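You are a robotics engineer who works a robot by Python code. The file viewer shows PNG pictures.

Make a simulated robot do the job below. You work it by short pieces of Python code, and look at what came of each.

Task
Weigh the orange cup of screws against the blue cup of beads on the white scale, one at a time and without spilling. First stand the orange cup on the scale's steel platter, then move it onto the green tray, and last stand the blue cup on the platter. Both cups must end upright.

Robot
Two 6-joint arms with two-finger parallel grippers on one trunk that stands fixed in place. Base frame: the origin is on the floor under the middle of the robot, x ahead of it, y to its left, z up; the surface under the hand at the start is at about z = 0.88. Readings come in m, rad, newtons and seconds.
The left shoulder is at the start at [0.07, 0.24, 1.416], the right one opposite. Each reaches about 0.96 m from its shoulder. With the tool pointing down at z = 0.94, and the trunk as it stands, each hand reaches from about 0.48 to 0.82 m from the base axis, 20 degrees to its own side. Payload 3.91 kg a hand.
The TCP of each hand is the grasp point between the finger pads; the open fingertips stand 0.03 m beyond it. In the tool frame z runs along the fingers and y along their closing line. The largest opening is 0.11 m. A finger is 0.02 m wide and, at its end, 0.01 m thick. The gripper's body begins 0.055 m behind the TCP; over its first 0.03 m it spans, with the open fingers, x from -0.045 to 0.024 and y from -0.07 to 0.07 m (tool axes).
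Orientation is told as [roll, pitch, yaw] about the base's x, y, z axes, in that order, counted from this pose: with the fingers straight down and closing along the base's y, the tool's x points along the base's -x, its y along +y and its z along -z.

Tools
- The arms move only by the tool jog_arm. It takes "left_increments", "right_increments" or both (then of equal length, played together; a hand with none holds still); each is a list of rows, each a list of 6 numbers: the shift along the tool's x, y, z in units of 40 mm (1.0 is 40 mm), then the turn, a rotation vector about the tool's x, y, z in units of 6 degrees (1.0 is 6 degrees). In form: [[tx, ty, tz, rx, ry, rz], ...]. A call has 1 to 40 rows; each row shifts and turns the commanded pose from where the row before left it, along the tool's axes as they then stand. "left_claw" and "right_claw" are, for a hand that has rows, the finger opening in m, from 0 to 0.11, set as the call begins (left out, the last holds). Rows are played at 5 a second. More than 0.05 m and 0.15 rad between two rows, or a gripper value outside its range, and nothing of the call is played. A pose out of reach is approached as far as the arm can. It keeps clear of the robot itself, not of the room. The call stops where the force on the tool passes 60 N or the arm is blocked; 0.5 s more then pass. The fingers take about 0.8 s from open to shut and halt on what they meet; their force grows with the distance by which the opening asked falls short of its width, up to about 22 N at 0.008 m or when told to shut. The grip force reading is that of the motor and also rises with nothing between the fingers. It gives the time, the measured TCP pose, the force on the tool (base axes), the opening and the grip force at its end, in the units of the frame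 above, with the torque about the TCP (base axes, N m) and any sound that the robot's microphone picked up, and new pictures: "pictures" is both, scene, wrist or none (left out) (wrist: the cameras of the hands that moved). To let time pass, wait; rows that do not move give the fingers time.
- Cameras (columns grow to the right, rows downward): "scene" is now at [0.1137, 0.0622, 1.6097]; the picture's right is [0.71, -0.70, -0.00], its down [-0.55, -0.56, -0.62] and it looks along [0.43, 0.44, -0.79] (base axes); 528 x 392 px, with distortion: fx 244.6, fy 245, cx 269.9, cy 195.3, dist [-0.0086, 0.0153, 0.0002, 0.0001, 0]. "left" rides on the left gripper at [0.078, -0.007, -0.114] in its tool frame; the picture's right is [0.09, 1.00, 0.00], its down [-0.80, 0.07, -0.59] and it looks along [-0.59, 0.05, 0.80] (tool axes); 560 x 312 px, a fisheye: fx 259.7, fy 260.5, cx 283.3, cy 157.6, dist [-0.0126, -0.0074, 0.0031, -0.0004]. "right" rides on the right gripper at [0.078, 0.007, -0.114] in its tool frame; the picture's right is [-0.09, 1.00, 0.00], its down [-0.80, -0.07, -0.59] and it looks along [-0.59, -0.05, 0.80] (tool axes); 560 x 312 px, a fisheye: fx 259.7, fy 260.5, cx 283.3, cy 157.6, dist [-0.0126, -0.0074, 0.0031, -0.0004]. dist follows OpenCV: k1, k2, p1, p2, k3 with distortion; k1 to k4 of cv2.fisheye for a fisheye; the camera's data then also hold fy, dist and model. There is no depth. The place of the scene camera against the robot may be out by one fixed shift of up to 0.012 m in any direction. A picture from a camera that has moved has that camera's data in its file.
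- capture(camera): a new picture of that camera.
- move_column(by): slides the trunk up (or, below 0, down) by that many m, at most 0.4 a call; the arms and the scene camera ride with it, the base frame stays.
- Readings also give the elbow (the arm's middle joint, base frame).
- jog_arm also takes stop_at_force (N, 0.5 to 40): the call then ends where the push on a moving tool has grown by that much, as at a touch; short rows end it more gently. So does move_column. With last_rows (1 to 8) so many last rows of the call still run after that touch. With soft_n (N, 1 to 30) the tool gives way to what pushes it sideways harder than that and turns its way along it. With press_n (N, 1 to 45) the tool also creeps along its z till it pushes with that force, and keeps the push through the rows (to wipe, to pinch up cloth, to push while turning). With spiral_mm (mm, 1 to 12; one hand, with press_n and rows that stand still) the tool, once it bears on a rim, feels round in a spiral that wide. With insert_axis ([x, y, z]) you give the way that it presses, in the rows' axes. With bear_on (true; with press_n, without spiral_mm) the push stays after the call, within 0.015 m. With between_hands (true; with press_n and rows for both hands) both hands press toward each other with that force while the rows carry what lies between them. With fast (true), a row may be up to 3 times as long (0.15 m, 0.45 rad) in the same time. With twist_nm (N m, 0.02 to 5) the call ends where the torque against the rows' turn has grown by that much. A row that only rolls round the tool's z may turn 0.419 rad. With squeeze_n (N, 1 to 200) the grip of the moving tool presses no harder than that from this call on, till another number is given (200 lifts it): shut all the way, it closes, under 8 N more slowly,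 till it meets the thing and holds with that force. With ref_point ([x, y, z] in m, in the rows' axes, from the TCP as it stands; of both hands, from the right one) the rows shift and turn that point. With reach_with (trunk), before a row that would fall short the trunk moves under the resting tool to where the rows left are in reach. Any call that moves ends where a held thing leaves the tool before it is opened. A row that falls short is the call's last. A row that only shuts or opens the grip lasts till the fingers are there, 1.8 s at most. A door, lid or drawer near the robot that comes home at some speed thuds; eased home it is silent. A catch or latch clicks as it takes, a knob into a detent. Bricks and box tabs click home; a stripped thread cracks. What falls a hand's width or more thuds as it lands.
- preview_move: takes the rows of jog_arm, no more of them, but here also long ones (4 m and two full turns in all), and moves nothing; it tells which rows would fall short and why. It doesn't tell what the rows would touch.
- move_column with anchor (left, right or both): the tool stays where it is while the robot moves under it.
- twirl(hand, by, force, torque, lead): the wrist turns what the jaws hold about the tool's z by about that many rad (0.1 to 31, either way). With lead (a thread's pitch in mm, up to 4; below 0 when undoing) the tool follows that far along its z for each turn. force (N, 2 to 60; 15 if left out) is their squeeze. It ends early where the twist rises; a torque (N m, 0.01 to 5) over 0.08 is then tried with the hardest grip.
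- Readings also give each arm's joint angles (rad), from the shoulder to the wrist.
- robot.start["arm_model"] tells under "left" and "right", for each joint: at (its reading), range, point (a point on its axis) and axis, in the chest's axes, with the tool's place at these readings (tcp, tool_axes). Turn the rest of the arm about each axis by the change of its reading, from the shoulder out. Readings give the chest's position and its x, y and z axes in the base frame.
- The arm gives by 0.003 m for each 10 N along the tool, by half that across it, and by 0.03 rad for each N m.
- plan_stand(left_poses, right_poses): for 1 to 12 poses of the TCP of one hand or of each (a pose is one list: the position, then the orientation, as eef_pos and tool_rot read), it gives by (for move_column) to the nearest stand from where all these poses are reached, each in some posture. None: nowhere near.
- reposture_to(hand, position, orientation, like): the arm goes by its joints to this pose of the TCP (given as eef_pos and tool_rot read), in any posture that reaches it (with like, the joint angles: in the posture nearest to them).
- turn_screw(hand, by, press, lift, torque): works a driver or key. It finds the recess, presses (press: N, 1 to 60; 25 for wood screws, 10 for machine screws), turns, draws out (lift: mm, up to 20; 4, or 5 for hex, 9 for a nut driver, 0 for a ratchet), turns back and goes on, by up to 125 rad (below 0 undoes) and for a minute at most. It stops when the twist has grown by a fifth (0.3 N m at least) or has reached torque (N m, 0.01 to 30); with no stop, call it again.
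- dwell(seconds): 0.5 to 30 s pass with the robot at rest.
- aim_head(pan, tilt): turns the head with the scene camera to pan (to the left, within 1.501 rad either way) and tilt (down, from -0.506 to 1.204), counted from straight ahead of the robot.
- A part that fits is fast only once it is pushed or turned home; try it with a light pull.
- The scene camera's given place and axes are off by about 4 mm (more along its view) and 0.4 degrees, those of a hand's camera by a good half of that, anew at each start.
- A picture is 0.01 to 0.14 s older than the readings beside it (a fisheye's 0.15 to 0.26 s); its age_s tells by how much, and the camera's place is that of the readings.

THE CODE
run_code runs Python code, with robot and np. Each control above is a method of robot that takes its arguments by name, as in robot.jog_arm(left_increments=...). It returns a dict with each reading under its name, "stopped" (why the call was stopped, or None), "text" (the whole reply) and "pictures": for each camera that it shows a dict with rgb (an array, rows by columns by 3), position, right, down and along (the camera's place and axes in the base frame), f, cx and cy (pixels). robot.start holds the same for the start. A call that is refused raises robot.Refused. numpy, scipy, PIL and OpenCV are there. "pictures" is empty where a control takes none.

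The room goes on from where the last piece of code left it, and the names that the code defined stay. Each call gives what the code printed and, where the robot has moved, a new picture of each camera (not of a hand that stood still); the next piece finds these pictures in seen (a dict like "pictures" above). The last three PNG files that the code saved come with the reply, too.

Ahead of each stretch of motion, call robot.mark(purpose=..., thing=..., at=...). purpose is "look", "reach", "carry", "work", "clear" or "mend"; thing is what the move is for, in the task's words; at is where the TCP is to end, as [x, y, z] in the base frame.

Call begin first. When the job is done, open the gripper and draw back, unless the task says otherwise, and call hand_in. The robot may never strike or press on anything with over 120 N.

Request:
begin()

```text
The code runs in /workdir/runs/start0.
t: 0.0
left_eef_pos: [0.4501, 0.5622, 1.2135]
left_tool_rot: [0.0, 0.0, -0.001]
left_ft_force: [0.3, 0.5, 0.0]
left_torque: [0.0, -0.03, -0.01]
left_gripper_width: 0.1098
left_finger_force: 0.0
left_joint angles: [-0.197, 1.765, 0.0, 1.859, 1.7, -1.326, 0.291]
left_elbow: [0.1068, 0.6424, 1.4897]
right_eef_pos: [0.7253, -0.239, 1.1025]
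right_tool_rot: [-0.003, -0.001, 0.001]
right_ft_force: [-1.0, -0.2, -0.7]
right_torque: [0.0, 0.03, 0.01]
right_gripper_width: 0.1097
right_finger_force: 0.1
right_joint angles: [0.838, 0.002, 0.0, 1.183, 0.002, -2.016, 0.0]
right_elbow: [0.3871, -0.2409, 1.1542]
trunk travel left (down, up): [-0.911, 0.029]
chest position: [0.0048, 0.0022, 1.4158]
chest axes: [[1.0, 0.0, -0.003], [0.0, 1.0, -0.0016], [0.003, 0.0016, 1.0]]
head pan, tilt: [0.792, 0.901]
at 0 s; pictures: scene, right, left
```

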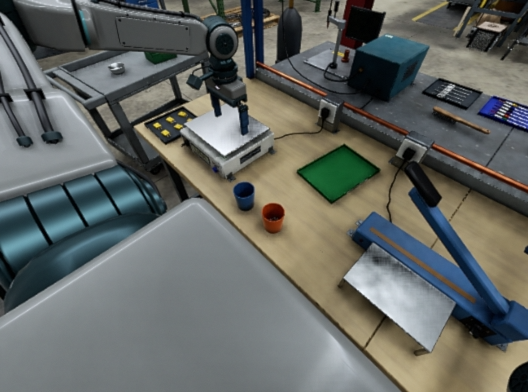

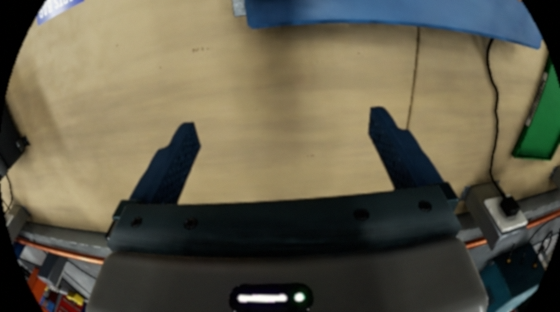

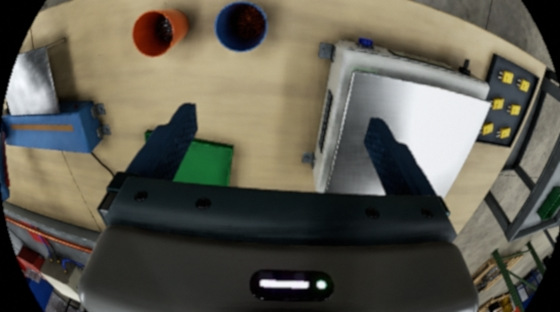

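```python
import cv2, numpy as np
from PIL import Image
S=robot.start
print(S.keys())
for k,p in S['pictures'].items():
    print(k,{a:(b if a!='rgb' else b.shape) for a,b in p.items()})
print(S['arm_model'])
def save(p,name,sc=3,box=None):
    im=p['rgb']
    if box: im=im[box[1]:box[3],box[0]:box[2]]
    im=cv2.resize(im,None,fx=sc,fy=sc,interpolation=cv2.INTER_CUBIC)
    Image.fromarray(im).save(name)
save(S['pictures']['scene'],'scene.png',4,(130,60,410,260))
save(S['pictures']['left'],'left.png',3)
```

```text
dict_keys(['stopped', 'text', 't', 'left_eef_pos', 'left_tool_rot', 'left_ft_force', 'left_torque', 'left_gripper_width', 'left_finger_force', 'left_joint angles', 'left_elbow', 'right_eef_pos', 'right_tool_rot', 'right_ft_force', 'right_torque', 'right_gripper_width', 'right_finger_force', 'right_joint angles', 'right_elbow', 'trunk travel left (down, up)', 'chest position', 'chest axes', 'head pan, tilt', 'pictures', 'arm_model'])
scene {'position': array([0.1137, 0.0622, 1.6097]), 'right': array([ 0.7125, -0.7017, -0.0011]), 'down': array([-0.5517, -0.5593, -0.6187]), 'along': array([ 0.4335,  0.4414, -0.7856]), 'f': 244.6, 'cx': 269.9, 'cy': 195.3, 'fy': 245.0, 'dist': array([-0.0086,  0.0153,  0.0002,  0.0001,  0.    ]), 'model': 'radial', 'age_s': 0.103, 'rgb': (392, 528, 3)}
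right {'position': array([ 0.6454, -0.2325,  1.2169]), 'right': array([ 0.0884,  0.9961, -0.0018]), 'down': array([ 0.8009, -0.07  ,  0.5947]), 'along': array([ 0.5922, -0.0541, -0.804 ]), 'f': 259.7, 'cx': 283.3, 'cy': 157.6, 'fy': 260.5, 'dist': array([-0.0126, -0.0074,  0.0031, -0.0004]), 'model': 'fisheye', 'age_s': 0.25, 'rgb': (312, 560, 3)}
left {'position': array([0.3739, 0.5562, 1.3278]), 'right': array([-8.720e-02,  9.962e-01, -8.000e-04]), 'down': array([0.8022, 0.0707, 0.5928]), 'along': array([ 0.5906,  0.0511, -0.8054]), 'f': 259.7, 'cx': 283.3, 'cy': 157.6, 'fy': 260.5, 'dist': array([-0.0126, -0.0074,  0.0031, -0.0004]), 'model': 'fisheye', 'age_s': 0.217, 'rgb': (312, 560, 3)}
{'left': {'at': [-0.19635, 1.76523, 0.0, 1.8586, 1.69978, -1.32575, 0.29147], 'range': [[-1.15192, 2.96706], [-0.40143, 2.56563], [0.0, 0.0], [0.03491, 2.51327], [-2.86234, 2.86234], [-2.00713, 2.00713], [-3.00197, 3.00197]], 'point': [[0.0657, 0.1636, 0.0011], [0.0657, 0.2378, 0.0013], [0.0703, 0.3584, 0.0248], [0.1006, 0.6399, 0.0758], [0.214, 0.6267, 0.0509], [0.4418, 0.5586, -0.0075], [0.4421, 0.5587, -0.0625]], 'axis': [[0.0, -1.0, -0.0016], [0.9814, 0.0003, -0.1921], [0.0, 0.0, 0.0], [-0.1885, 0.1947, -0.9626], [-0.9304, 0.2782, 0.2385], [-0.2874, -0.9578, -0.0038], [-0.0052, -0.0024, 1.0]], 'slides': [False, False, False, False, False, False, False], 'tcp': [0.4428, 0.5591, -0.1975], 'tool_axes': [[-1.0, 0.0, -0.0052], [0.0, 1.0, 0.0024], [0.0052, 0.0024, -1.0]]}, 'right': {'at': [0.83689, 0.0014, 0.0, 1.18281, 0.00157, -2.01673, 0.0], 'range': [[-1.15192, 2.96706], [-0.40143, 2.56563], [0.0, 0.0], [0.03491, 2.51327], [-2.86234, 2.86234], [-2.00713, 2.00713], [-3.00197, 3.00197]], 'point': [[0.0657, -0.168, 0.0006], [0.0657, -0.2422, 0.0005], [0.1573, -0.2423, -0.0816], [0.3844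, -0.2424, -0.2583], [0.4967, -0.2425, -0.2259], [0.7169, -0.2428, -0.119], [0.7173, -0.2427, -0.174]], 'axis': [[0.0, -1.0, -0.0016], [-0.6675, 0.0012, -0.7446], [0.0, 0.0, 0.0], [-0.001, -1.0, -0.0006], [0.8996, -0.0012, 0.4367], [-0.0003, -1.0, -0.0021], [0.0061, 0.0021, -1.0]], 'slides': [False, False, False, False, False, False, False], 'tcp': [0.7181, -0.2424, -0.309], 'tool_axes': [[-1.0, 0.0003, -0.0061], [0.0002, 1.0, 0.0021], [0.0061, 0.0021, -1.0]]}}
at 0 s; pictures: scene.png, left.png
```

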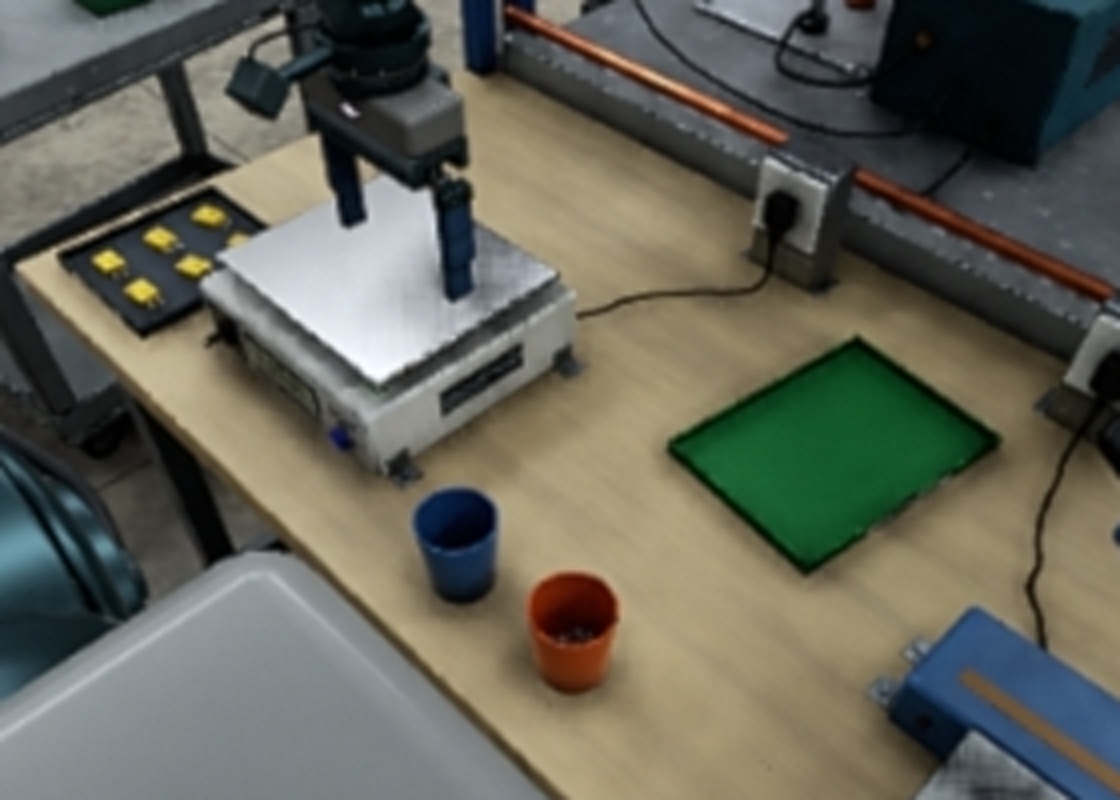

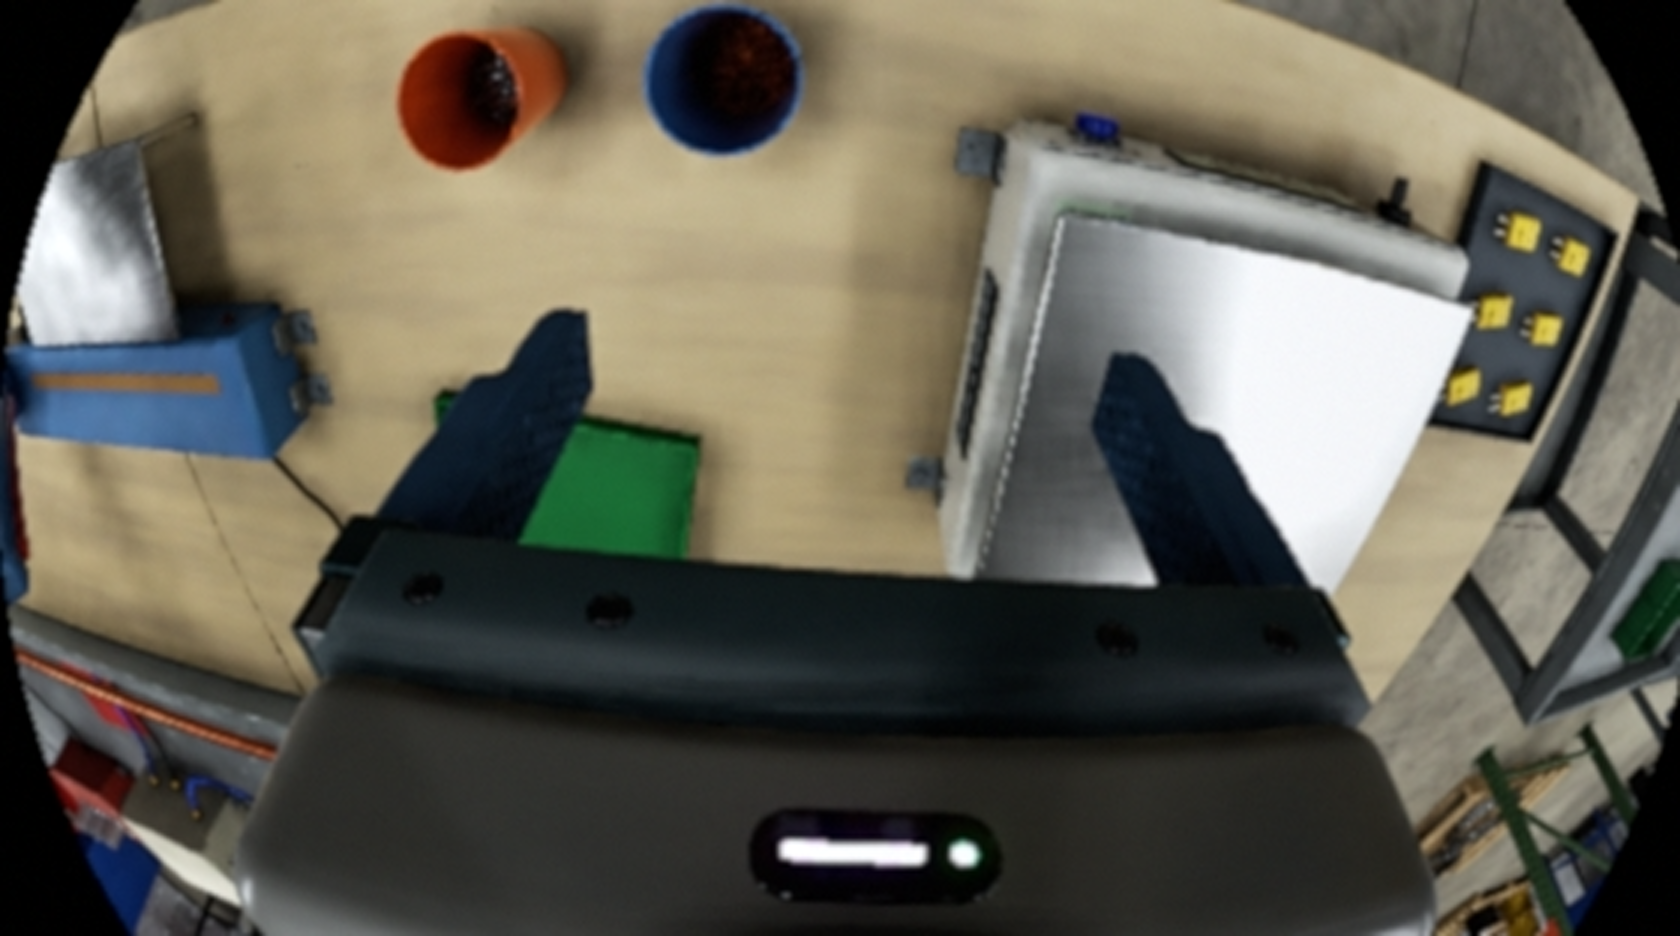

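```python
from scipy.spatial.transform import Rotation as Rot
from scipy.optimize import least_squares
def Kof(p): return np.array([[p['f'],0,p['cx']],[0,p['fy'],p['cy']],[0,0,1]])
def Rof(p): return np.array([p['right'],p['down'],p['along']]).T
def ray(p,uv):
    uv=np.array(uv,float).reshape(-1,1,2)
    if p['model']=='fisheye': n=cv2.fisheye.undistortPoints(uv,Kof(p),np.array(p['dist'],float).reshape(4,1))
    else: n=cv2.undistortPoints(uv,Kof(p),np.array(p['dist'],float))
    n=n.reshape(-1,2); d=np.c_[n,np.ones(len(n))]@Rof(p).T
    d/=np.linalg.norm(d,axis=1)[:,None]
    return d if len(d)>1 else d[0]
def proj(p,X):
    X=np.array(X,float).reshape(-1,3); c=(X-p['position'])@Rof(p)
    if p['model']=='fisheye':
        r=np.hypot(c[:,0],c[:,1]); th=np.arctan2(r,c[:,2]); k=p['dist']
        td=th*(1+k[0]*th**2+k[1]*th**4+k[2]*th**6+k[3]*th**8)
        return np.c_[p['cx']+p['f']*td*c[:,0]/r,p['cy']+p['fy']*td*c[:,1]/r]
    return cv2.projectPoints(c,np.zeros(3),np.zeros(3),Kof(p),np.array(p['dist'],float))[0].reshape(-1,2)
def onz(p,uv,z):
    d=ray(p,uv); return p['position']+d*((z-p['position'][2])/d[...,2])[...,None]
def tri(*obs):
    A=np.zeros((3,3));b=np.zeros(3)
    for p,uv in obs:
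        d=ray(p,uv);M=np.eye(3)-np.outer(d,d);A+=M;b+=M@p['position']
    X=np.linalg.solve(A,b)
    return X.round(4),[np.round(proj(p,X)[0]-uv,1) for p,uv in obs]
sc=S['pictures']['scene'];lf=S['pictures']['left']
s4=lambda x,y:np.array([130+(x+.5)/4-.5,60+(y+.5)/4-.5])
l3=lambda x,y:np.array([(x+.5)/3-.5,(y+.5)/3-.5])
for n,a,b in [('orange rim',(573,606),(458,100)),('blue rim',(456,518),(724,80)),('plat near right',(378,385),(1062,215)),('plat near left',(217,256),(1471,308)),('tray nl',(668,445),(700,437)),('tray nr',(806,573),(437,394)),('foot',(403,470),(978,152)),('foot2',(567,364),(924,473)),('blue btn',(340,437),(1097,128))]:
    print(n,tri((sc,s4(*a)),(lf,l3(*b))))
save(sc,'a.png',10,(215,165,305,245))
save(lf,'b.png',7,(120,0,290,70))
save(sc,'c.png',8,(165,95,290,190))
```

```text
orange rim (array([0.4292, 0.3696, 0.9698]), [array([ 0.1, -0.1]), array([ 0.1, -0.2])])
blue rim (array([0.4228, 0.5034, 0.9697]), [array([ 0.2, -0.1]), array([ 0.3, -0.5])])
plat near right (array([0.4666, 0.6614, 0.9894]), [array([ 0.3, -0.1]), array([ 0.4, -0.7])])
plat near left (array([0.4672, 0.9355, 0.99  ]), [array([0.2, 0.1]), array([ 0.5, -0.1])])
tray nl (array([0.6732, 0.4786, 0.8922]), [array([-0.2,  0.3]), array([-0.1,  0.7])])
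tray nr (array([0.6464, 0.2837, 0.8923]), [array([ 0.4, -0.4]), array([ 0.2, -1. ])])
foot (array([0.4608, 0.635 , 0.8987]), [array([ 0.4, -0.2]), array([ 0.5, -0.9])])
foot2 (array([0.6845, 0.6336, 0.8969]), [array([ 0., -0.]), array([ 0. , -0.1])])
blue btn (array([0.4325, 0.6926, 0.9229]), [array([ 0.4, -0.1]), array([ 0.7, -0.8])])
at 0 s; pictures: a.png, b.png, c.png
```

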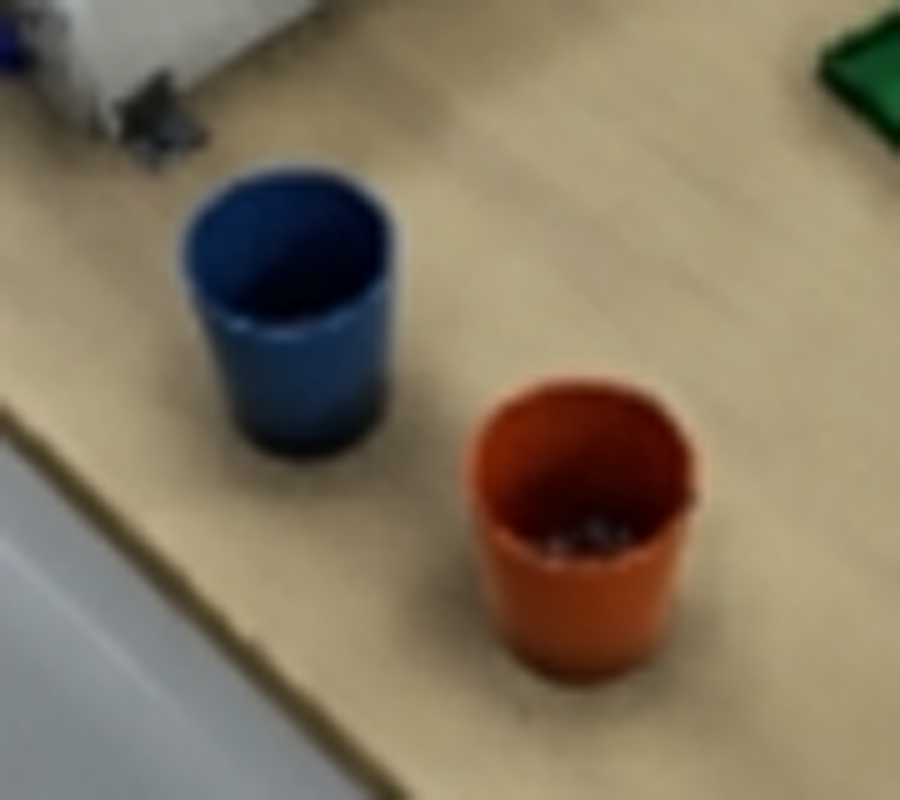

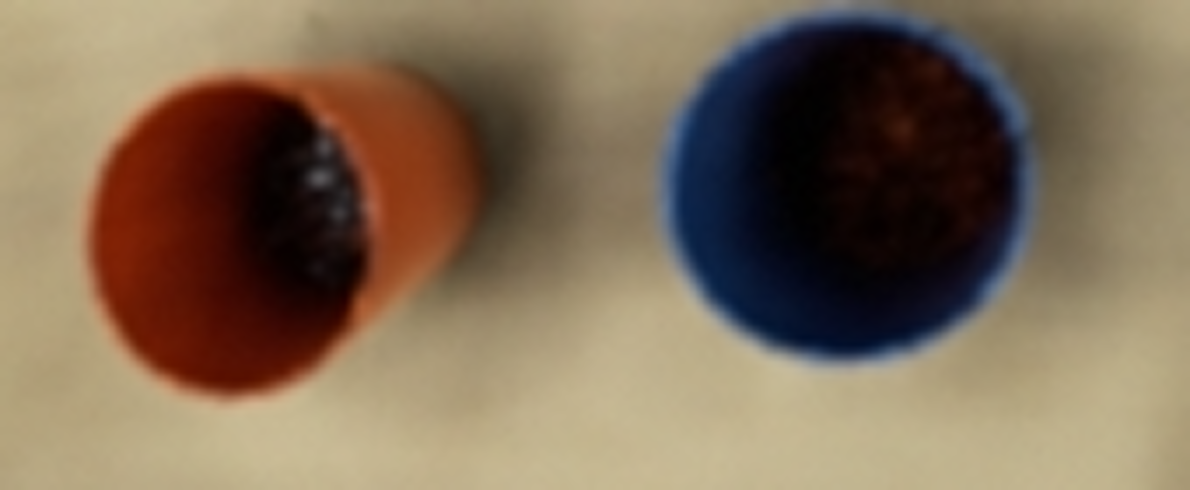

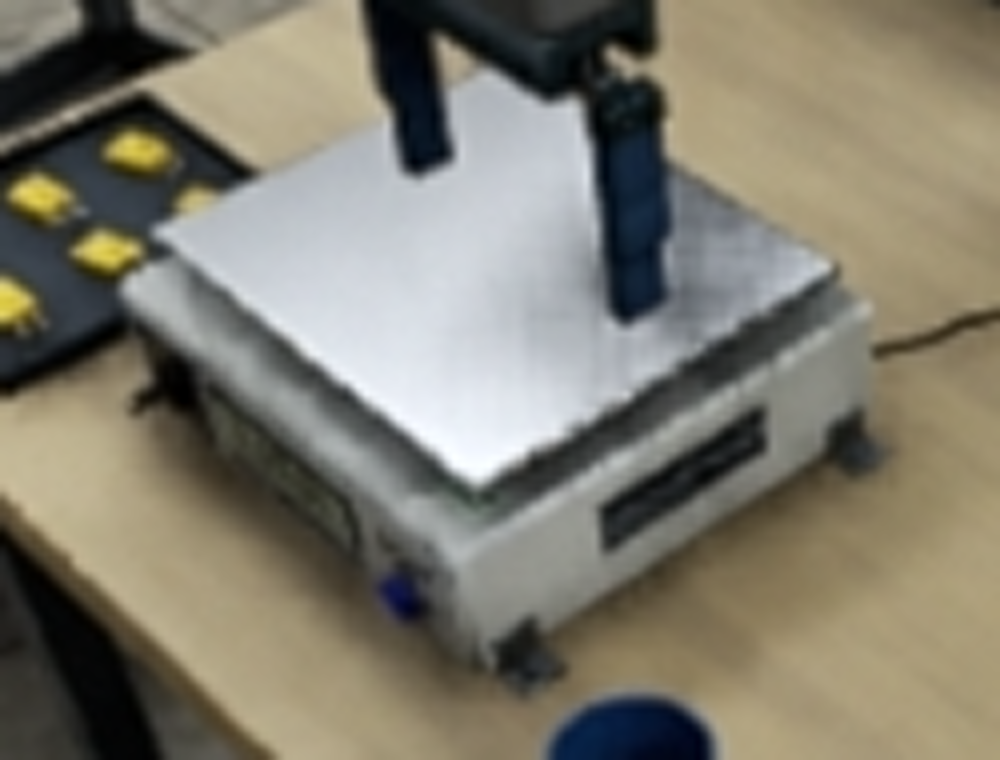

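```python
def avg(cam,n=6):
    ps=[robot.capture(camera=cam) for i in range(n)]
    p=dict(ps[-1]['pictures'][cam]); p['rgb']=np.mean([q['pictures'][cam]['rgb'] for q in ps],0).astype(np.uint8); return p
sc=avg('scene');lf=avg('left')
print(sc['position'],lf['position'])
c8=lambda x,y:np.array([165+(x+.5)/8-.5,95+(y+.5)/8-.5])
a10=lambda x,y:np.array([215+(x+.5)/10-.5,165+(y+.5)/10-.5])
b7=lambda x,y:np.array([120+(x+.5)/7-.5,(y+.5)/7-.5])
print('platter',[onz(sc,c8(*q),0.99).round(3) for q in [(478,487),(152,233),(838,268),(490,70)]])
print('tray',[onz(sc,s4(*q),0.892).round(3) for q in [(668,445),(806,573),(1002,440),(858,337)]])
def circ(c,r,n=90):
    t=np.linspace(0,2*np.pi,n,endpoint=False);return np.c_[c[0]+r*np.cos(t),c[1]+r*np.sin(t),np.full(n,c[2])]
def fitc(obs,x0):
    def res(x):
        o=[]
        for p,pts in obs:
            P=onz(p,pts,x[2]);o+=list(np.hypot(P[:,0]-x[0],P[:,1]-x[1])-x[3])
        return np.array(o)
    r=least_squares(res,x0);return r.x.round(4),np.abs(r.fun).max().round(4)
oa=np.array([a10(*q) for q in [(470,470),(580,378),(697,470),(590,570),(505,405),(665,405),(510,545)]])
ob=np.array([b7(*q) for q in [(88,240),(235,74),(382,225),(230,400),(130,120),(130,355),(335,345)]])
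print(fitc([(sc,oa),(lf,ob)],[.43,.37,.97,.036]))
ba=np.array([a10(*q) for q in [(183,255),(300,167),(397,245),(285,338),(220,195),(365,190),(215,312)]])
bb=np.array([b7(*q) for q in [(663,190),(855,5),(1036,180),(840,368),(720,60),(720,320),(985,310)]])
print(fitc([(sc,ba),(lf,bb)],[.42,.5,.97,.036]))
def overlay(p,curves,name,s,box):
    im=cv2.resize(p['rgb'][box[1]:box[3],box[0]:box[2]],None,fx=s,fy=s,interpolation=cv2.INTER_CUBIC).copy()
    for c in curves:
        for u in proj(p,c):
            cv2.circle(im,(int((u[0]-box[0]+.5)*s),int((u[1]-box[1]+.5)*s)),1,(255,255,0),-1)
    Image.fromarray(im).save(name)
cur=[circ((.4292,.3696,.97),.037),circ((.4292,.3696,.882),.029),circ((.4228,.5034,.97),.037),circ((.4228,.5034,.882),.029)]
overlay(sc,cur,'a.png',10,(215,165,305,245));overlay(lf,cur,'b.png',7,(120,0,290,70))
save(sc,'c.png',10,(165,125,250,190))
```

```text
[0.1137 0.0622 1.6097] [0.3739 0.5562 1.3278]
platter [array([0.467, 0.663, 0.99 ]), array([0.466, 0.937, 0.99 ]), array([0.701, 0.663, 0.99 ]), array([0.688, 0.935, 0.99 ])]
tray [array([0.675, 0.479, 0.892]), array([0.644, 0.284, 0.892]), array([0.923, 0.245, 0.892]), array([0.952, 0.441, 0.892])]
(array([0.4295, 0.3685, 0.9681, 0.0364]), np.float64(0.0017))
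(array([0.4229, 0.5027, 0.9676, 0.037 ]), np.float64(0.0022))
at 0 s; pictures: a.png, b.png, c.png
```

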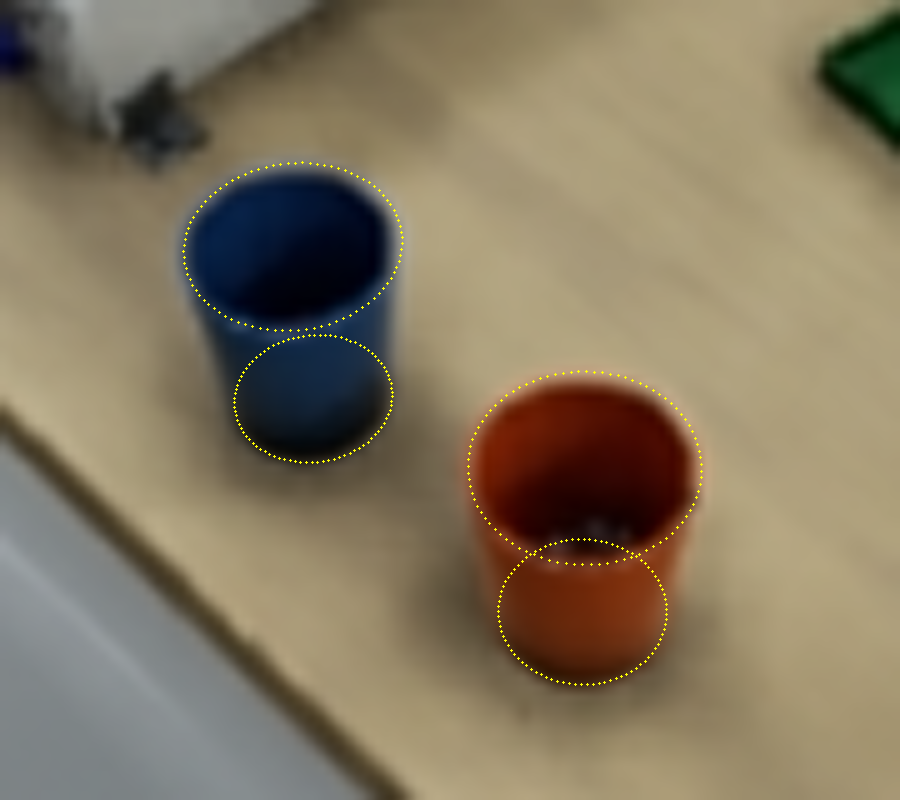

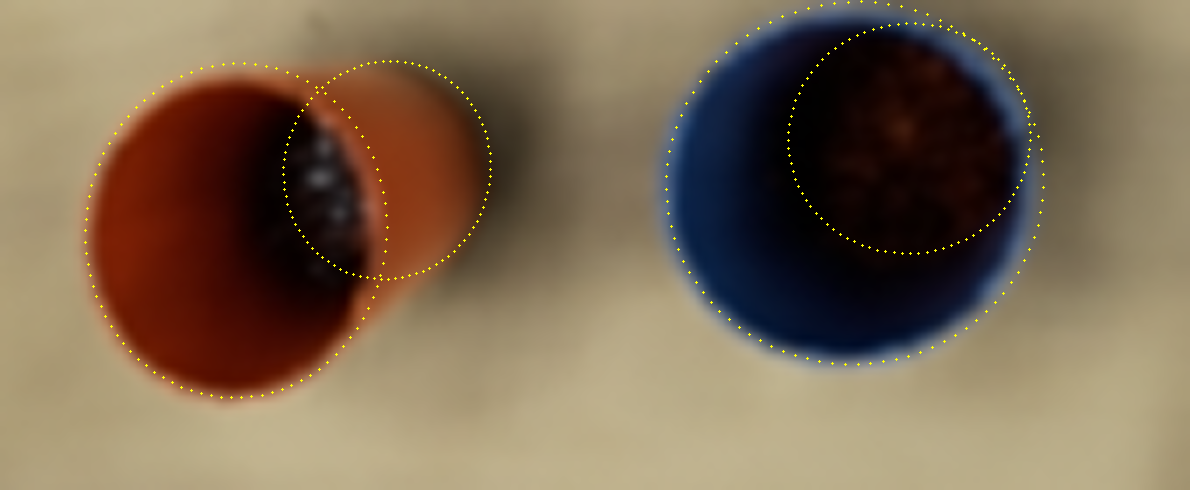

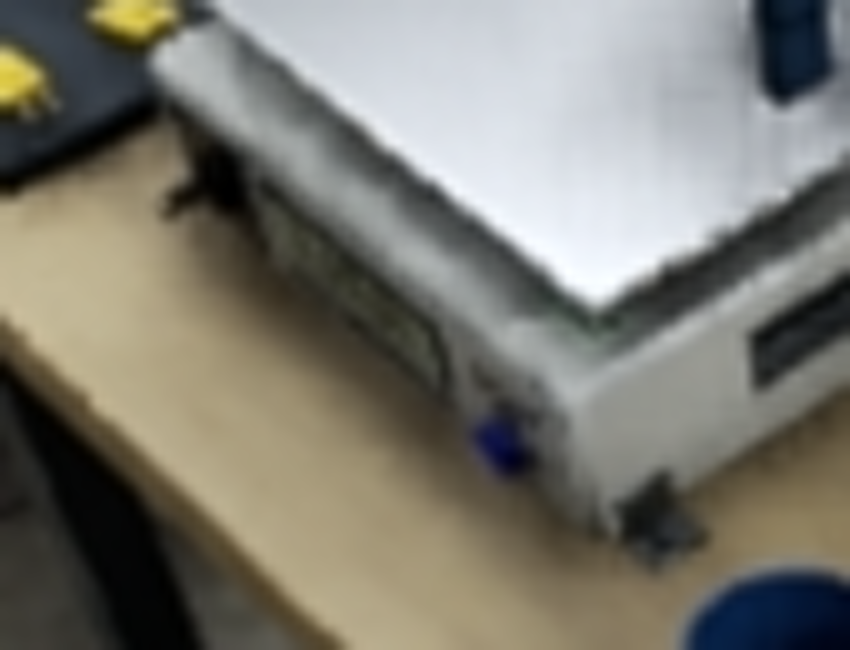

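```python
R0=np.diag([-1.,1,-1])
def Rt(rpy): return Rot.from_euler('xyz',rpy).as_matrix()@R0
def rows_from(p,R,poses):
    rows=[];p=np.array(p,float)
    for q,Q in poses:
        rows.append([float(v) for v in np.r_[R.T@(np.array(q)-p)/.04,Rot.from_matrix(R.T@Q).as_rotvec()/np.radians(6)]]);p=np.array(q,float);R=Q
    return rows
p0=S['left_eef_pos'];Rs=Rt(S['left_tool_rot'])
for pitch in (0,-15,-25):
  for yaws in [(0,0,0,0),(20,45,10,30)]:
    o=lambda y:Rt([0,np.radians(pitch),np.radians(y)])
    P=[((.429,.369,1.03),o(yaws[0])),((.429,.369,.94),o(yaws[0])),((.429,.369,1.1),o(yaws[0])),((.583,.8,1.1),o(yaws[1])),((.583,.8,1.05),o(yaws[1])),((.583,.8,1.15),o(yaws[1])),((.79,.362,1.05),o(yaws[2])),((.79,.362,.94),o(yaws[2])),((.79,.362,1.04),o(yaws[2])),((.423,.503,1.04),o(yaws[3])),((.423,.503,.94),o(yaws[3]))]
    print(pitch,yaws,robot.preview_move(left_increments=rows_from(p0,Rs,P))['text'])
```

```text
0 (0, 0, 0, 0) left hand would fall short: row 1, 2, 3, 4, 5, 6, 7, 8, 9, 10, 11 (row 1: joint 2 at its end (1 is at the shoulder); short by 0.008 m and 0.0 rad; another posture of the arm reaches the last pose; with reach_with the robot looks for a place from which the rows are in reach)
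0 (20, 45, 10, 30) left hand would fall short: row 1, 2, 3, 4, 5, 6, 7, 8, 9, 10, 11 (row 1: joint 2 at its end (1 is at the shoulder); short by 0.008 m and 0.017 rad; another posture of the arm reaches the last pose; with reach_with the robot looks for a place from which the rows are in reach)
-15 (0, 0, 0, 0) left hand would fall short: row 2, 3, 4, 5, 6, 7, 8, 9, 10, 11 (row 2: joint 1, 2 at its end (1 is at the shoulder); short by 0.063 m and 0.0 rad; another posture of the arm reaches the last pose; with reach_with the robot looks for a place from which the rows are in reach)
-15 (20, 45, 10, 30) left hand would fall short: row 2, 3, 4, 5, 6, 7, 8, 9, 10, 11 (row 2: joint 2 at its end (1 is at the shoulder); short by 0.09 m and 0.0 rad; another posture of the arm reaches the last pose; with reach_with the robot looks for a place from which the rows are in reach)
-25 (0, 0, 0, 0) left hand would fall short: row 2, 3, 4, 5, 6, 7, 8, 9, 10 (row 2: joint 1 at its end (1 is at the shoulder); short by 0.076 m and 0.0 rad; another posture of the arm reaches the last pose; with reach_with the robot looks for a place from which the rows are in reach)
-25 (20, 45, 10, 30) left hand would fall short: row 1, 2, 3, 5, 7, 8, 9, 10, 11 (row 1: joint 1, 2 at its end (1 is at the shoulder); short by 0.004 m and 0.0 rad; another posture of the arm reaches the last pose; with reach_with the robot looks for a place from which the rows are in reach)
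at 0 s; pictures: scene
```

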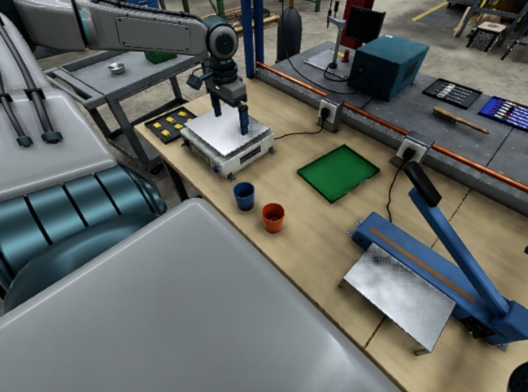

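```python
AM=S['arm_model']['left']
CP=np.array(S['chest position']);CA=np.array(S['chest axes']).T
def fk(q,dz=0,full=False):
    R=np.eye(3);t=np.zeros(3);pts=[]
    for i in range(7):
        pt=np.array(AM['point'][i]);pts.append(R@pt+t)
        ax=np.array(AM['axis'][i])
        if np.linalg.norm(ax)<.5: continue
        Ri=Rot.from_rotvec(ax/np.linalg.norm(ax)*(q[i]-AM['at'][i])).as_matrix()
        t=R@(pt-Ri@pt)+t;R=R@Ri
    p=CA@(R@np.array(AM['tcp'])+t)+CP+[0,0,dz];Q=CA@R@np.array(AM['tool_axes']).T
    if full: return p,Q,[CA@x+CP+[0,0,dz] for x in pts]
    return p,Q
print(fk(S['left_joint angles']))
idx=[0,1,3,4,5,6];rng=np.array(AM['range'])
def ik(p,Q,q0,dz=0):
    def f(x):
        q=np.zeros(7);q[idx]=x;a,A=fk(q,dz);return np.r_[a-p,.3*Rot.from_matrix(A@Q.T).as_rotvec()]
    r=least_squares(f,np.clip(np.array(q0)[idx],rng[idx,0]+1e-3,rng[idx,1]-1e-3),bounds=(rng[idx,0],rng[idx,1]))
    q=np.zeros(7);q[idx]=r.x;return q,np.linalg.norm(r.fun)
np.set_printoptions(precision=3,suppress=True,linewidth=150)
qn=[0.1,.5,0,1.5,.5,-1.5,0]
for dz in (0,-.1):
 for pitch in (0,-15):
  print('dz',dz,'pitch',pitch)
  for n,p,y in [('or',(.429,.369,.94),0),('or up',(.429,.369,1.1),0),('bl',(.423,.503,.94),0),('bl up',(.423,.503,1.1),0),('pl',(.583,.8,1.05),30),('pl up',(.583,.8,1.15),30),('tray',(.79,.362,.94),0),('tray up',(.79,.362,1.05),0)]:
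    q,e=ik(np.array(p),Rt([0,np.radians(pitch),np.radians(y)]),qn,dz);print(n,q,round(e,4),fk(q,dz,True)[2][3])
```

```text
(array([0.44675312, 0.5607781 , 1.21573978]), array([[-1.00001705e+00,  7.64468852e-04,  1.17215142e-03],
       [ 7.47622380e-04,  1.00000380e+00,  3.64638614e-04],
       [-1.17187493e-03,  3.65525899e-04, -1.00002143e+00]]))
dz 0 pitch 0
or [-0.024  0.435  0.     1.918  0.455 -1.861  0.15 ] 0.0 [0.082 0.413 1.044]
or up [ 0.085  0.757  0.     2.179  0.917 -2.007  0.474] 0.0273 [0.116 0.521 1.121]
bl [-0.094  0.806  0.     1.753  0.802 -1.604  0.131] 0.0 [0.064 0.536 1.132]
bl up [-0.048  1.177  0.     1.981  1.188 -1.68   0.379] 0.0 [0.083 0.618 1.258]
pl [ 1.168  0.803  0.     0.104  0.29  -1.382 -0.29 ] 0.0072 [0.34  0.535 1.323]
pl up [ 1.15   0.843  0.     0.393  0.311 -1.67  -0.242] 0.0 [0.328 0.546 1.323]
tray [ 1.141  0.156  0.     0.104  0.068 -1.232 -0.164] 0.0113 [0.447 0.304 1.266]
tray up [ 1.063  0.169  0.     0.563  0.082 -1.633 -0.143] 0.0 [0.433 0.309 1.238]
dz 0 pitch -15
or [-0.164  0.495  0.     2.021  0.448 -1.548  0.208] 0.0 [0.032 0.435 1.057]
or up [ 0.024  0.744  0.     2.281  0.757 -1.862  0.479] 0.0 [0.098 0.518 1.115]
bl [-0.276  0.922  0.     1.85   0.819 -1.214  0.237] 0.0 [0.022 0.567 1.173]
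bl up [-0.406  1.571  0.     2.07   1.211 -1.018  0.606] 0.0145 [0.089 0.65  1.409]
pl [ 0.702  0.879  0.     0.714  0.656 -1.366 -0.101] 0.0 [0.254 0.556 1.23 ]
pl up [ 0.771  0.945  0.     0.857  0.659 -1.564 -0.055] 0.0 [0.252 0.572 1.258]
tray [ 0.847  0.173  0.     0.658  0.152 -1.254 -0.144] 0.0 [0.386 0.311 1.164]
tray up [ 0.861  0.192  0.     0.936  0.158 -1.545 -0.113] 0.0 [0.389 0.318 1.169]
dz -0.1 pitch 0
or [ 0.043  0.592  0.     2.093  0.685 -2.007  0.322] 0.0124 [0.105 0.469 0.978]
or up [ 0.226  0.998  0.     2.266  1.272 -2.007  0.682] 0.0423 [0.14  0.585 1.105]
bl [-0.076  1.027  0.     1.915  1.031 -1.673  0.294] 0.0 [0.074 0.591 1.103]
bl up [ 0.048  1.407  0.     2.035  1.446 -1.687  0.461] 0.0 [0.094 0.644 1.251]
pl [ 1.15   0.843  0.     0.393  0.311 -1.67  -0.242] 0.0 [0.328 0.546 1.223]
pl up [ 1.302  0.854  0.     0.45   0.209 -1.837 -0.257] 0.0 [0.335 0.549 1.264]
tray [ 1.064  0.168  0.     0.535  0.081 -1.605 -0.144] 0.0 [0.434 0.309 1.138]
tray up [ 1.12   0.177  0.     0.729  0.08  -1.854 -0.137] 0.0 [0.442 0.312 1.159]
dz -0.1 pitch -15
or [-0.072  0.648  0.     2.202  0.619 -1.752  0.371] 0.0 [0.067 0.488 0.989]
or up [ 0.244  0.891  0.     2.353  1.04  -2.007  0.653] 0.0039 [0.152 0.559 1.071]
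bl [-0.376  1.318  0.     2.02   1.056 -1.105  0.49 ] 0.0 [0.051 0.637 1.214]
bl up [-0.098  1.571  0.     2.104  1.385 -1.322  0.562] 0.034 [0.09  0.65  1.315]
pl [ 0.771  0.945  0.     0.857  0.659 -1.564 -0.055] 0.0 [0.252 0.572 1.158]
pl up [ 0.951  0.963  0.     0.889  0.576 -1.747 -0.077] 0.0 [0.273 0.576 1.197]
tray [ 0.855  0.191  0.     0.919  0.158 -1.522 -0.115] 0.0 [0.387 0.318 1.068]
tray up [ 0.95   0.203  0.     1.052  0.159 -1.748 -0.102] 0.0 [0.409 0.323 1.099]
at 0 s; pictures: none, as the robot has not moved
```

```python
def ori(pitch,yaw): return Rt([0,np.radians(pitch),np.radians(yaw)])
for pitch in (-8,-12,-16):
  print('pitch',pitch)
  for n,p,y in [('or pre',(.41,.362,1.03),20),('or',(.429,.369,.945),20),('or up',(.44,.375,1.05),20),('mid',(.5,.5,1.1),30),('pl',(.575,.79,1.052),45),('pl up',(.57,.78,1.13),45),('tray',(.78,.365,.948),10),('tray up',(.76,.365,1.04),10),('bl pre',(.41,.493,1.03),35),('bl',(.423,.503,.945),35),('bl up',(.44,.515,1.08),35),('end',(.52,.70,1.2),45)]:
    q,e=ik(np.array(p),ori(pitch,y),qn,0);print(n,q,round(e,4),fk(q,0,True)[2][3])
qa=np.array(S['left_joint angles']);qb,e=ik(np.array((.41,.362,1.04)),ori(-12,20),qn)
for s in np.linspace(0,1,11):
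    p,Q,pts=fk(qa+(qb-qa)*s,0,True);print(p,Q[:,2],pts[3])
```

```text
pitch -8
or pre [-0.047  0.552  0.     2.196  0.534 -1.941  0.662] 0.0 [0.074 0.455 1.067]
or [-0.085  0.441  0.     1.993  0.389 -1.745  0.516] 0.0 [0.059 0.415 1.046]
or up [ 0.054  0.569  0.     2.137  0.573 -1.981  0.646] 0.0 [0.109 0.461 1.073]
mid [ 0.213  0.863  0.     1.865  0.835 -1.865  0.73 ] 0.0 [0.146 0.551 1.16 ]
pl [ 0.771  0.852  0.     0.663  0.551 -1.489  0.15 ] 0.0 [0.273 0.548 1.237]
pl up [ 0.759  0.914  0.     0.866  0.601 -1.674  0.224] 0.0 [0.257 0.565 1.249]
tray [ 0.903  0.168  0.     0.589  0.099 -1.36   0.036] 0.0 [0.4   0.309 1.182]
tray up [ 0.835  0.192  0.     0.97   0.124 -1.673  0.062] 0.0 [0.382 0.318 1.161]
bl pre [-0.21   1.078  0.     2.025  0.921 -1.512  1.011] 0.0 [0.05  0.601 1.223]
bl [-0.164  0.833  0.     1.836  0.717 -1.49   0.809] 0.0 [0.045 0.543 1.141]
bl up [-0.08   1.138  0.     1.977  1.025 -1.584  0.973] 0.0 [0.077 0.612 1.244]
end [ 0.473  1.106  0.     1.392  0.95  -1.842  0.586] 0.0 [0.172 0.606 1.262]
pitch -12
or pre [-0.081  0.553  0.     2.226  0.484 -1.879  0.662] 0.0 [0.062 0.455 1.067]
or [-0.119  0.439  0.     2.021  0.348 -1.679  0.522] 0.0 [0.047 0.414 1.046]
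or up [ 0.021  0.575  0.     2.17   0.529 -1.92   0.648] 0.0 [0.098 0.463 1.073]
mid [ 0.174  0.883  0.     1.905  0.806 -1.799  0.754] 0.0 [0.135 0.557 1.164]
pl [ 0.686  0.87   0.     0.768  0.594 -1.447  0.202] 0.0 [0.253 0.553 1.225]
pl up [ 0.686  0.937  0.     0.95   0.641 -1.62   0.272] 0.0 [0.24  0.57  1.241]
tray [ 0.841  0.17   0.     0.699  0.103 -1.338  0.046] 0.0 [0.385 0.309 1.162]
tray up [ 0.793  0.195  0.     1.042  0.127 -1.633  0.07 ] 0.0 [0.371 0.32  1.149]
bl pre [-0.251  1.097  0.     2.059  0.858 -1.454  1.053] 0.0 [0.044 0.605 1.23 ]
bl [-0.198  0.836  0.     1.867  0.659 -1.434  0.84 ] 0.0 [0.036 0.544 1.143]
bl up [-0.13   1.174  0.     2.014  0.978 -1.509  1.019] 0.0 [0.07  0.618 1.257]
end [ 0.408  1.146  0.     1.447  0.97  -1.758  0.63 ] 0.0 [0.156 0.613 1.269]
pitch -16
or pre [-0.116  0.552  0.     2.253  0.43  -1.815  0.661] 0.0 [0.05  0.455 1.068]
or [-0.152  0.435  0.     2.045  0.304 -1.609  0.528] 0.0 [0.034 0.413 1.046]
or up [-0.014  0.578  0.     2.2    0.482 -1.857  0.651] 0.0 [0.086 0.464 1.073]
mid [ 0.135  0.903  0.     1.943  0.771 -1.733  0.779] 0.0 [0.125 0.562 1.168]
pl [ 0.611  0.888  0.     0.855  0.623 -1.394  0.252] 0.0 [0.235 0.558 1.216]
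pl up [ 0.617  0.96   0.     1.025  0.672 -1.56   0.319] 0.0 [0.223 0.576 1.236]
tray [ 0.789  0.172  0.     0.787  0.105 -1.304  0.056] 0.0 [0.371 0.31  1.146]
tray up [ 0.753  0.198  0.     1.106  0.128 -1.587  0.079] 0.0 [0.36  0.321 1.137]
bl pre [-0.29   1.111  0.     2.09   0.786 -1.402  1.097] 0.0 [0.038 0.607 1.236]
bl [-0.231  0.836  0.     1.896  0.595 -1.38   0.872] 0.0 [0.027 0.544 1.145]
bl up [-0.179  1.208  0.     2.049  0.923 -1.437  1.072] 0.0 [0.064 0.623 1.27 ]
end [ 0.34   1.19   0.     1.499  0.985 -1.669  0.678] 0.0 [0.14  0.621 1.28 ]
[0.447 0.561 1.216] [ 0.001  0.    -1.   ] [0.106 0.642 1.49 ]
[0.434 0.553 1.182] [-0.01   0.004 -1.   ] [0.096 0.649 1.443]
[0.424 0.542 1.151] [-0.011  0.011 -1.   ] [0.087 0.65  1.395]
[0.417 0.527 1.123] [-0.002  0.018 -1.   ] [0.08  0.644 1.347]
[0.413 0.508 1.099] [ 0.015  0.026 -1.   ] [0.074 0.633 1.3  ]
[0.41  0.487 1.079] [ 0.039  0.035 -0.999] [0.069 0.617 1.254]
[0.409 0.464 1.063] [ 0.068  0.043 -0.997] [0.066 0.595 1.21 ]
[0.409 0.439 1.051] [ 0.101  0.052 -0.994] [0.064 0.568 1.17 ]
[0.41  0.414 1.043] [ 0.134  0.059 -0.989] [0.064 0.536 1.132]
[0.41  0.388 1.04 ] [ 0.166  0.066 -0.984] [0.065 0.5   1.099]
[0.41  0.362 1.04 ] [ 0.195  0.071 -0.978] [0.068 0.46  1.07 ]
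at 0 s; pictures: none, as the robot has not moved
```

```python
def show(r):
    print(r['text'])
pre=np.array([.412,.363,1.04])
robot.mark(purpose="reach",thing="orange cup of screws",at=[.431,.370,.945])
r=robot.reposture_to(hand="left",position=pre.tolist(),orientation=[0,float(np.radians(-12)),float(np.radians(20))],like=[float(v) for v in qb])
show(r)
l2=avg('left',4);s2=avg('scene',4)
overlay(l2,cur,'b.png',3,(0,0,560,312))
save(s2,'c.png',4,(130,60,410,260))
```

```text
t: 4.1
left_eef_pos: [0.4121, 0.3631, 1.0411]
left_tool_rot: [0.0, -0.205, 0.344]
left_ft_force: [0.3, -0.3, -0.6]
left_torque: [0.03, 0.03, -0.01]
left_gripper_width: 0.1098
left_finger_force: 0.0
left_joint angles: [-0.065, 0.572, 0.0, 2.246, 0.515, -1.908, 0.681]
left_elbow: [0.0693, 0.4608, 1.0725]
right_eef_pos: [0.7247, -0.2388, 1.1022]
right_tool_rot: [-0.003, 0.001, 0.001]
right_ft_force: [-1.3, 0.6, 1.1]
right_torque: [-0.03, 0.02, 0.03]
right_gripper_width: 0.1097
right_finger_force: 0.0
right_joint angles: [0.838, 0.0, 0.0, 1.182, -0.002, -2.018, 0.0]
right_elbow: [0.3875, -0.2377, 1.1567]
trunk travel left (down, up): [-0.911, 0.029]
chest position: [0.0037, 0.0008, 1.4152]
chest axes: [[1.0, 0.0, -0.0028], [0.0, 1.0, -0.0008], [0.0028, 0.0008, 1.0]]
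head pan, tilt: [0.792, 0.901]
at 4 s; pictures: scene, left, b.png, c.png
```

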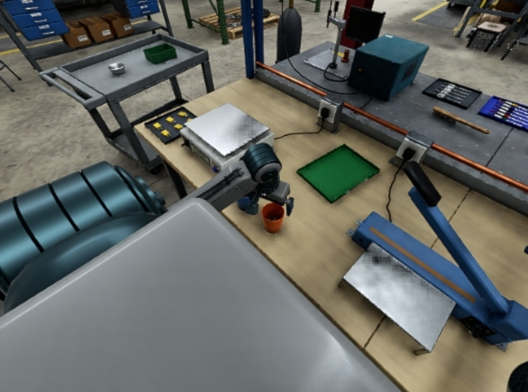

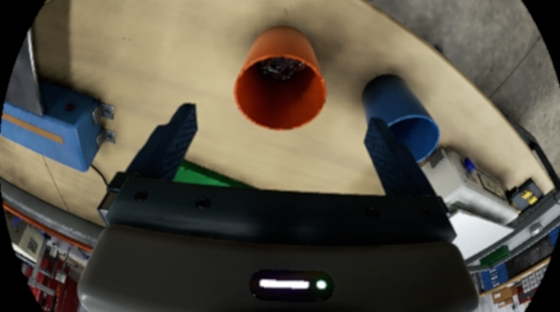

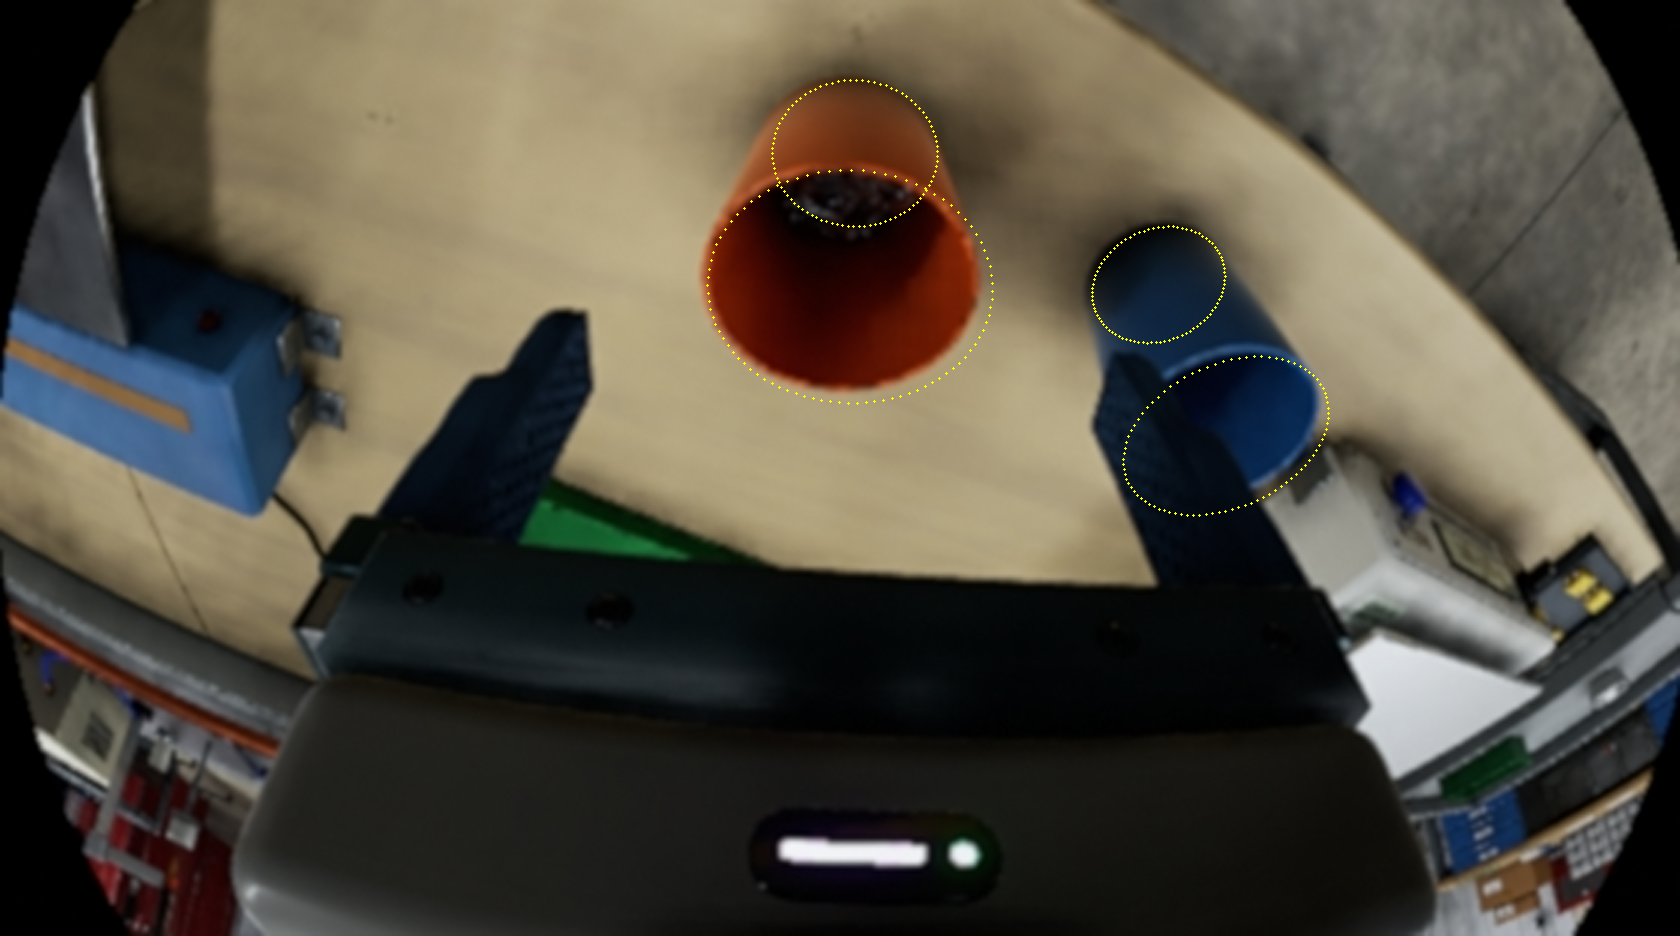

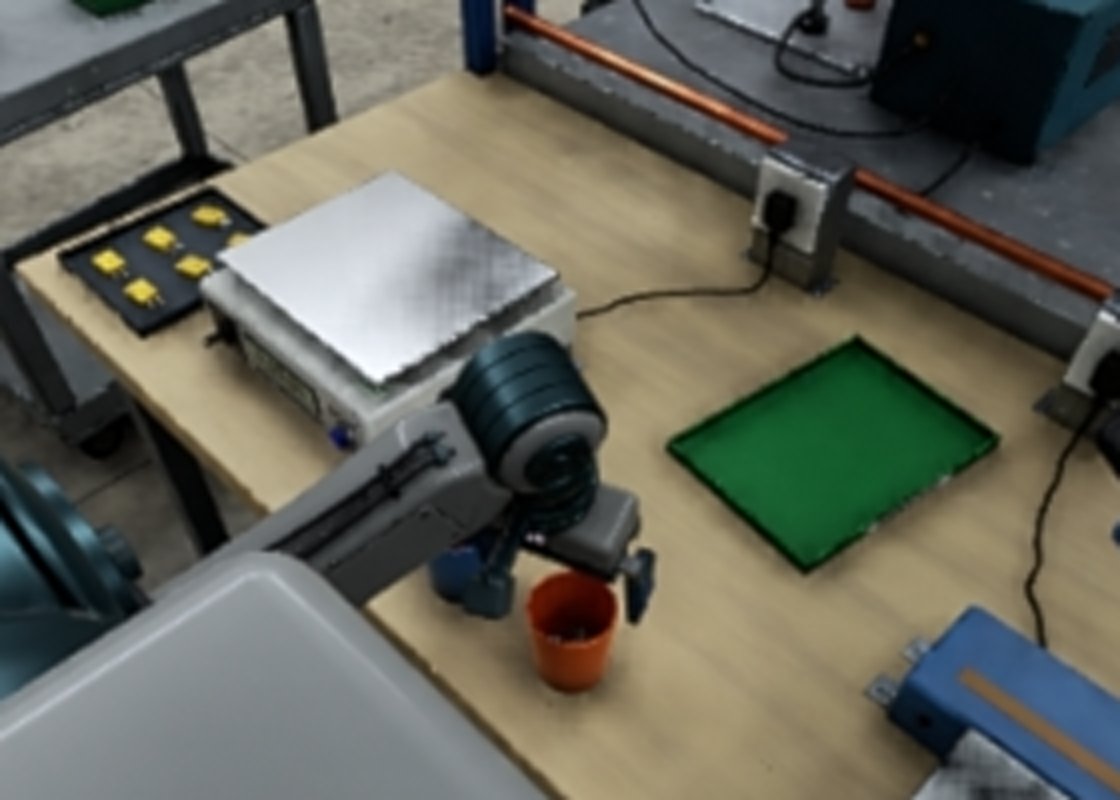

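```python
oc=np.array([l3(*q) for q in [(700,275),(842,162),(982,280),(845,390),(740,200),(945,200),(745,355),(940,355)]])
print('orange',fitc([(sc,oa),(lf,ob),(l2,oc)],[.43,.37,.97,.036]),fitc([(lf,ob),(l2,oc)],[.43,.37,.97,.036]))
bc=np.array([l3(*q) for q in [(1250,343),(1322,400),(1300,360),(1190,358),(1295,460),(1255,487)]])
print('blue',fitc([(sc,ba),(lf,bb),(l2,bc)],[.42,.5,.97,.036]),fitc([(lf,bb),(l2,bc)],[.42,.5,.97,.036]))
print('plat corner',tri((lf,l3(1062,215)),(l2,l3(1378,630))),tri((lf,l3(1471,308)),(l2,l3(1543,690))))
print('sealer feet',tri((lf,l3(298,326)),(l2,l3(322,333))),tri((lf,l3(316,389)),(l2,l3(330,409))))
print('tray',tri((lf,l3(437,394)),(sc,s4(806,573))))
print('platter',[onz(s2,s4(*q),0.99).round(3) for q in [(378,385),(217,256),(560,274),(392,170)]])
cur=[circ((.428,.368,.967),.0362),circ((.428,.368,.88),.029),circ((.4215,.502,.967),.0362),circ((.4215,.502,.88),.029)]
overlay(l2,cur,'b.png',6,(220,10,460,180))
```

```text
orange (array([0.429, 0.368, 0.967, 0.036]), np.float64(0.0021)) (array([0.43 , 0.367, 0.965, 0.037]), np.float64(0.0012))
blue (array([0.423, 0.503, 0.966, 0.037]), np.float64(0.0029)) (array([0.424, 0.502, 0.965, 0.038]), np.float64(0.0009))
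plat corner (array([0.468, 0.663, 0.984]), [array([ 0.3, -0.6]), array([-0.5,  0.4])]) (array([0.465, 0.935, 0.99 ]), [array([ 0.6, -1.1]), array([-0.9,  0.5])])
sealer feet (array([0.595, 0.166, 0.889]), [array([ 0.7, -0.6]), array([-1.2,  0.7])]) (array([0.65 , 0.166, 0.888]), [array([ 0.7, -0.5]), array([-1.1,  0.6])])
tray (array([0.646, 0.284, 0.892]), [array([ 0.2, -1. ]), array([ 0.4, -0.4])])
platter [array([0.465, 0.661, 0.99 ]), array([0.467, 0.937, 0.99 ]), array([0.702, 0.661, 0.99 ]), array([0.7  , 0.937, 0.99 ])]
at 4 s; pictures: b.png
```

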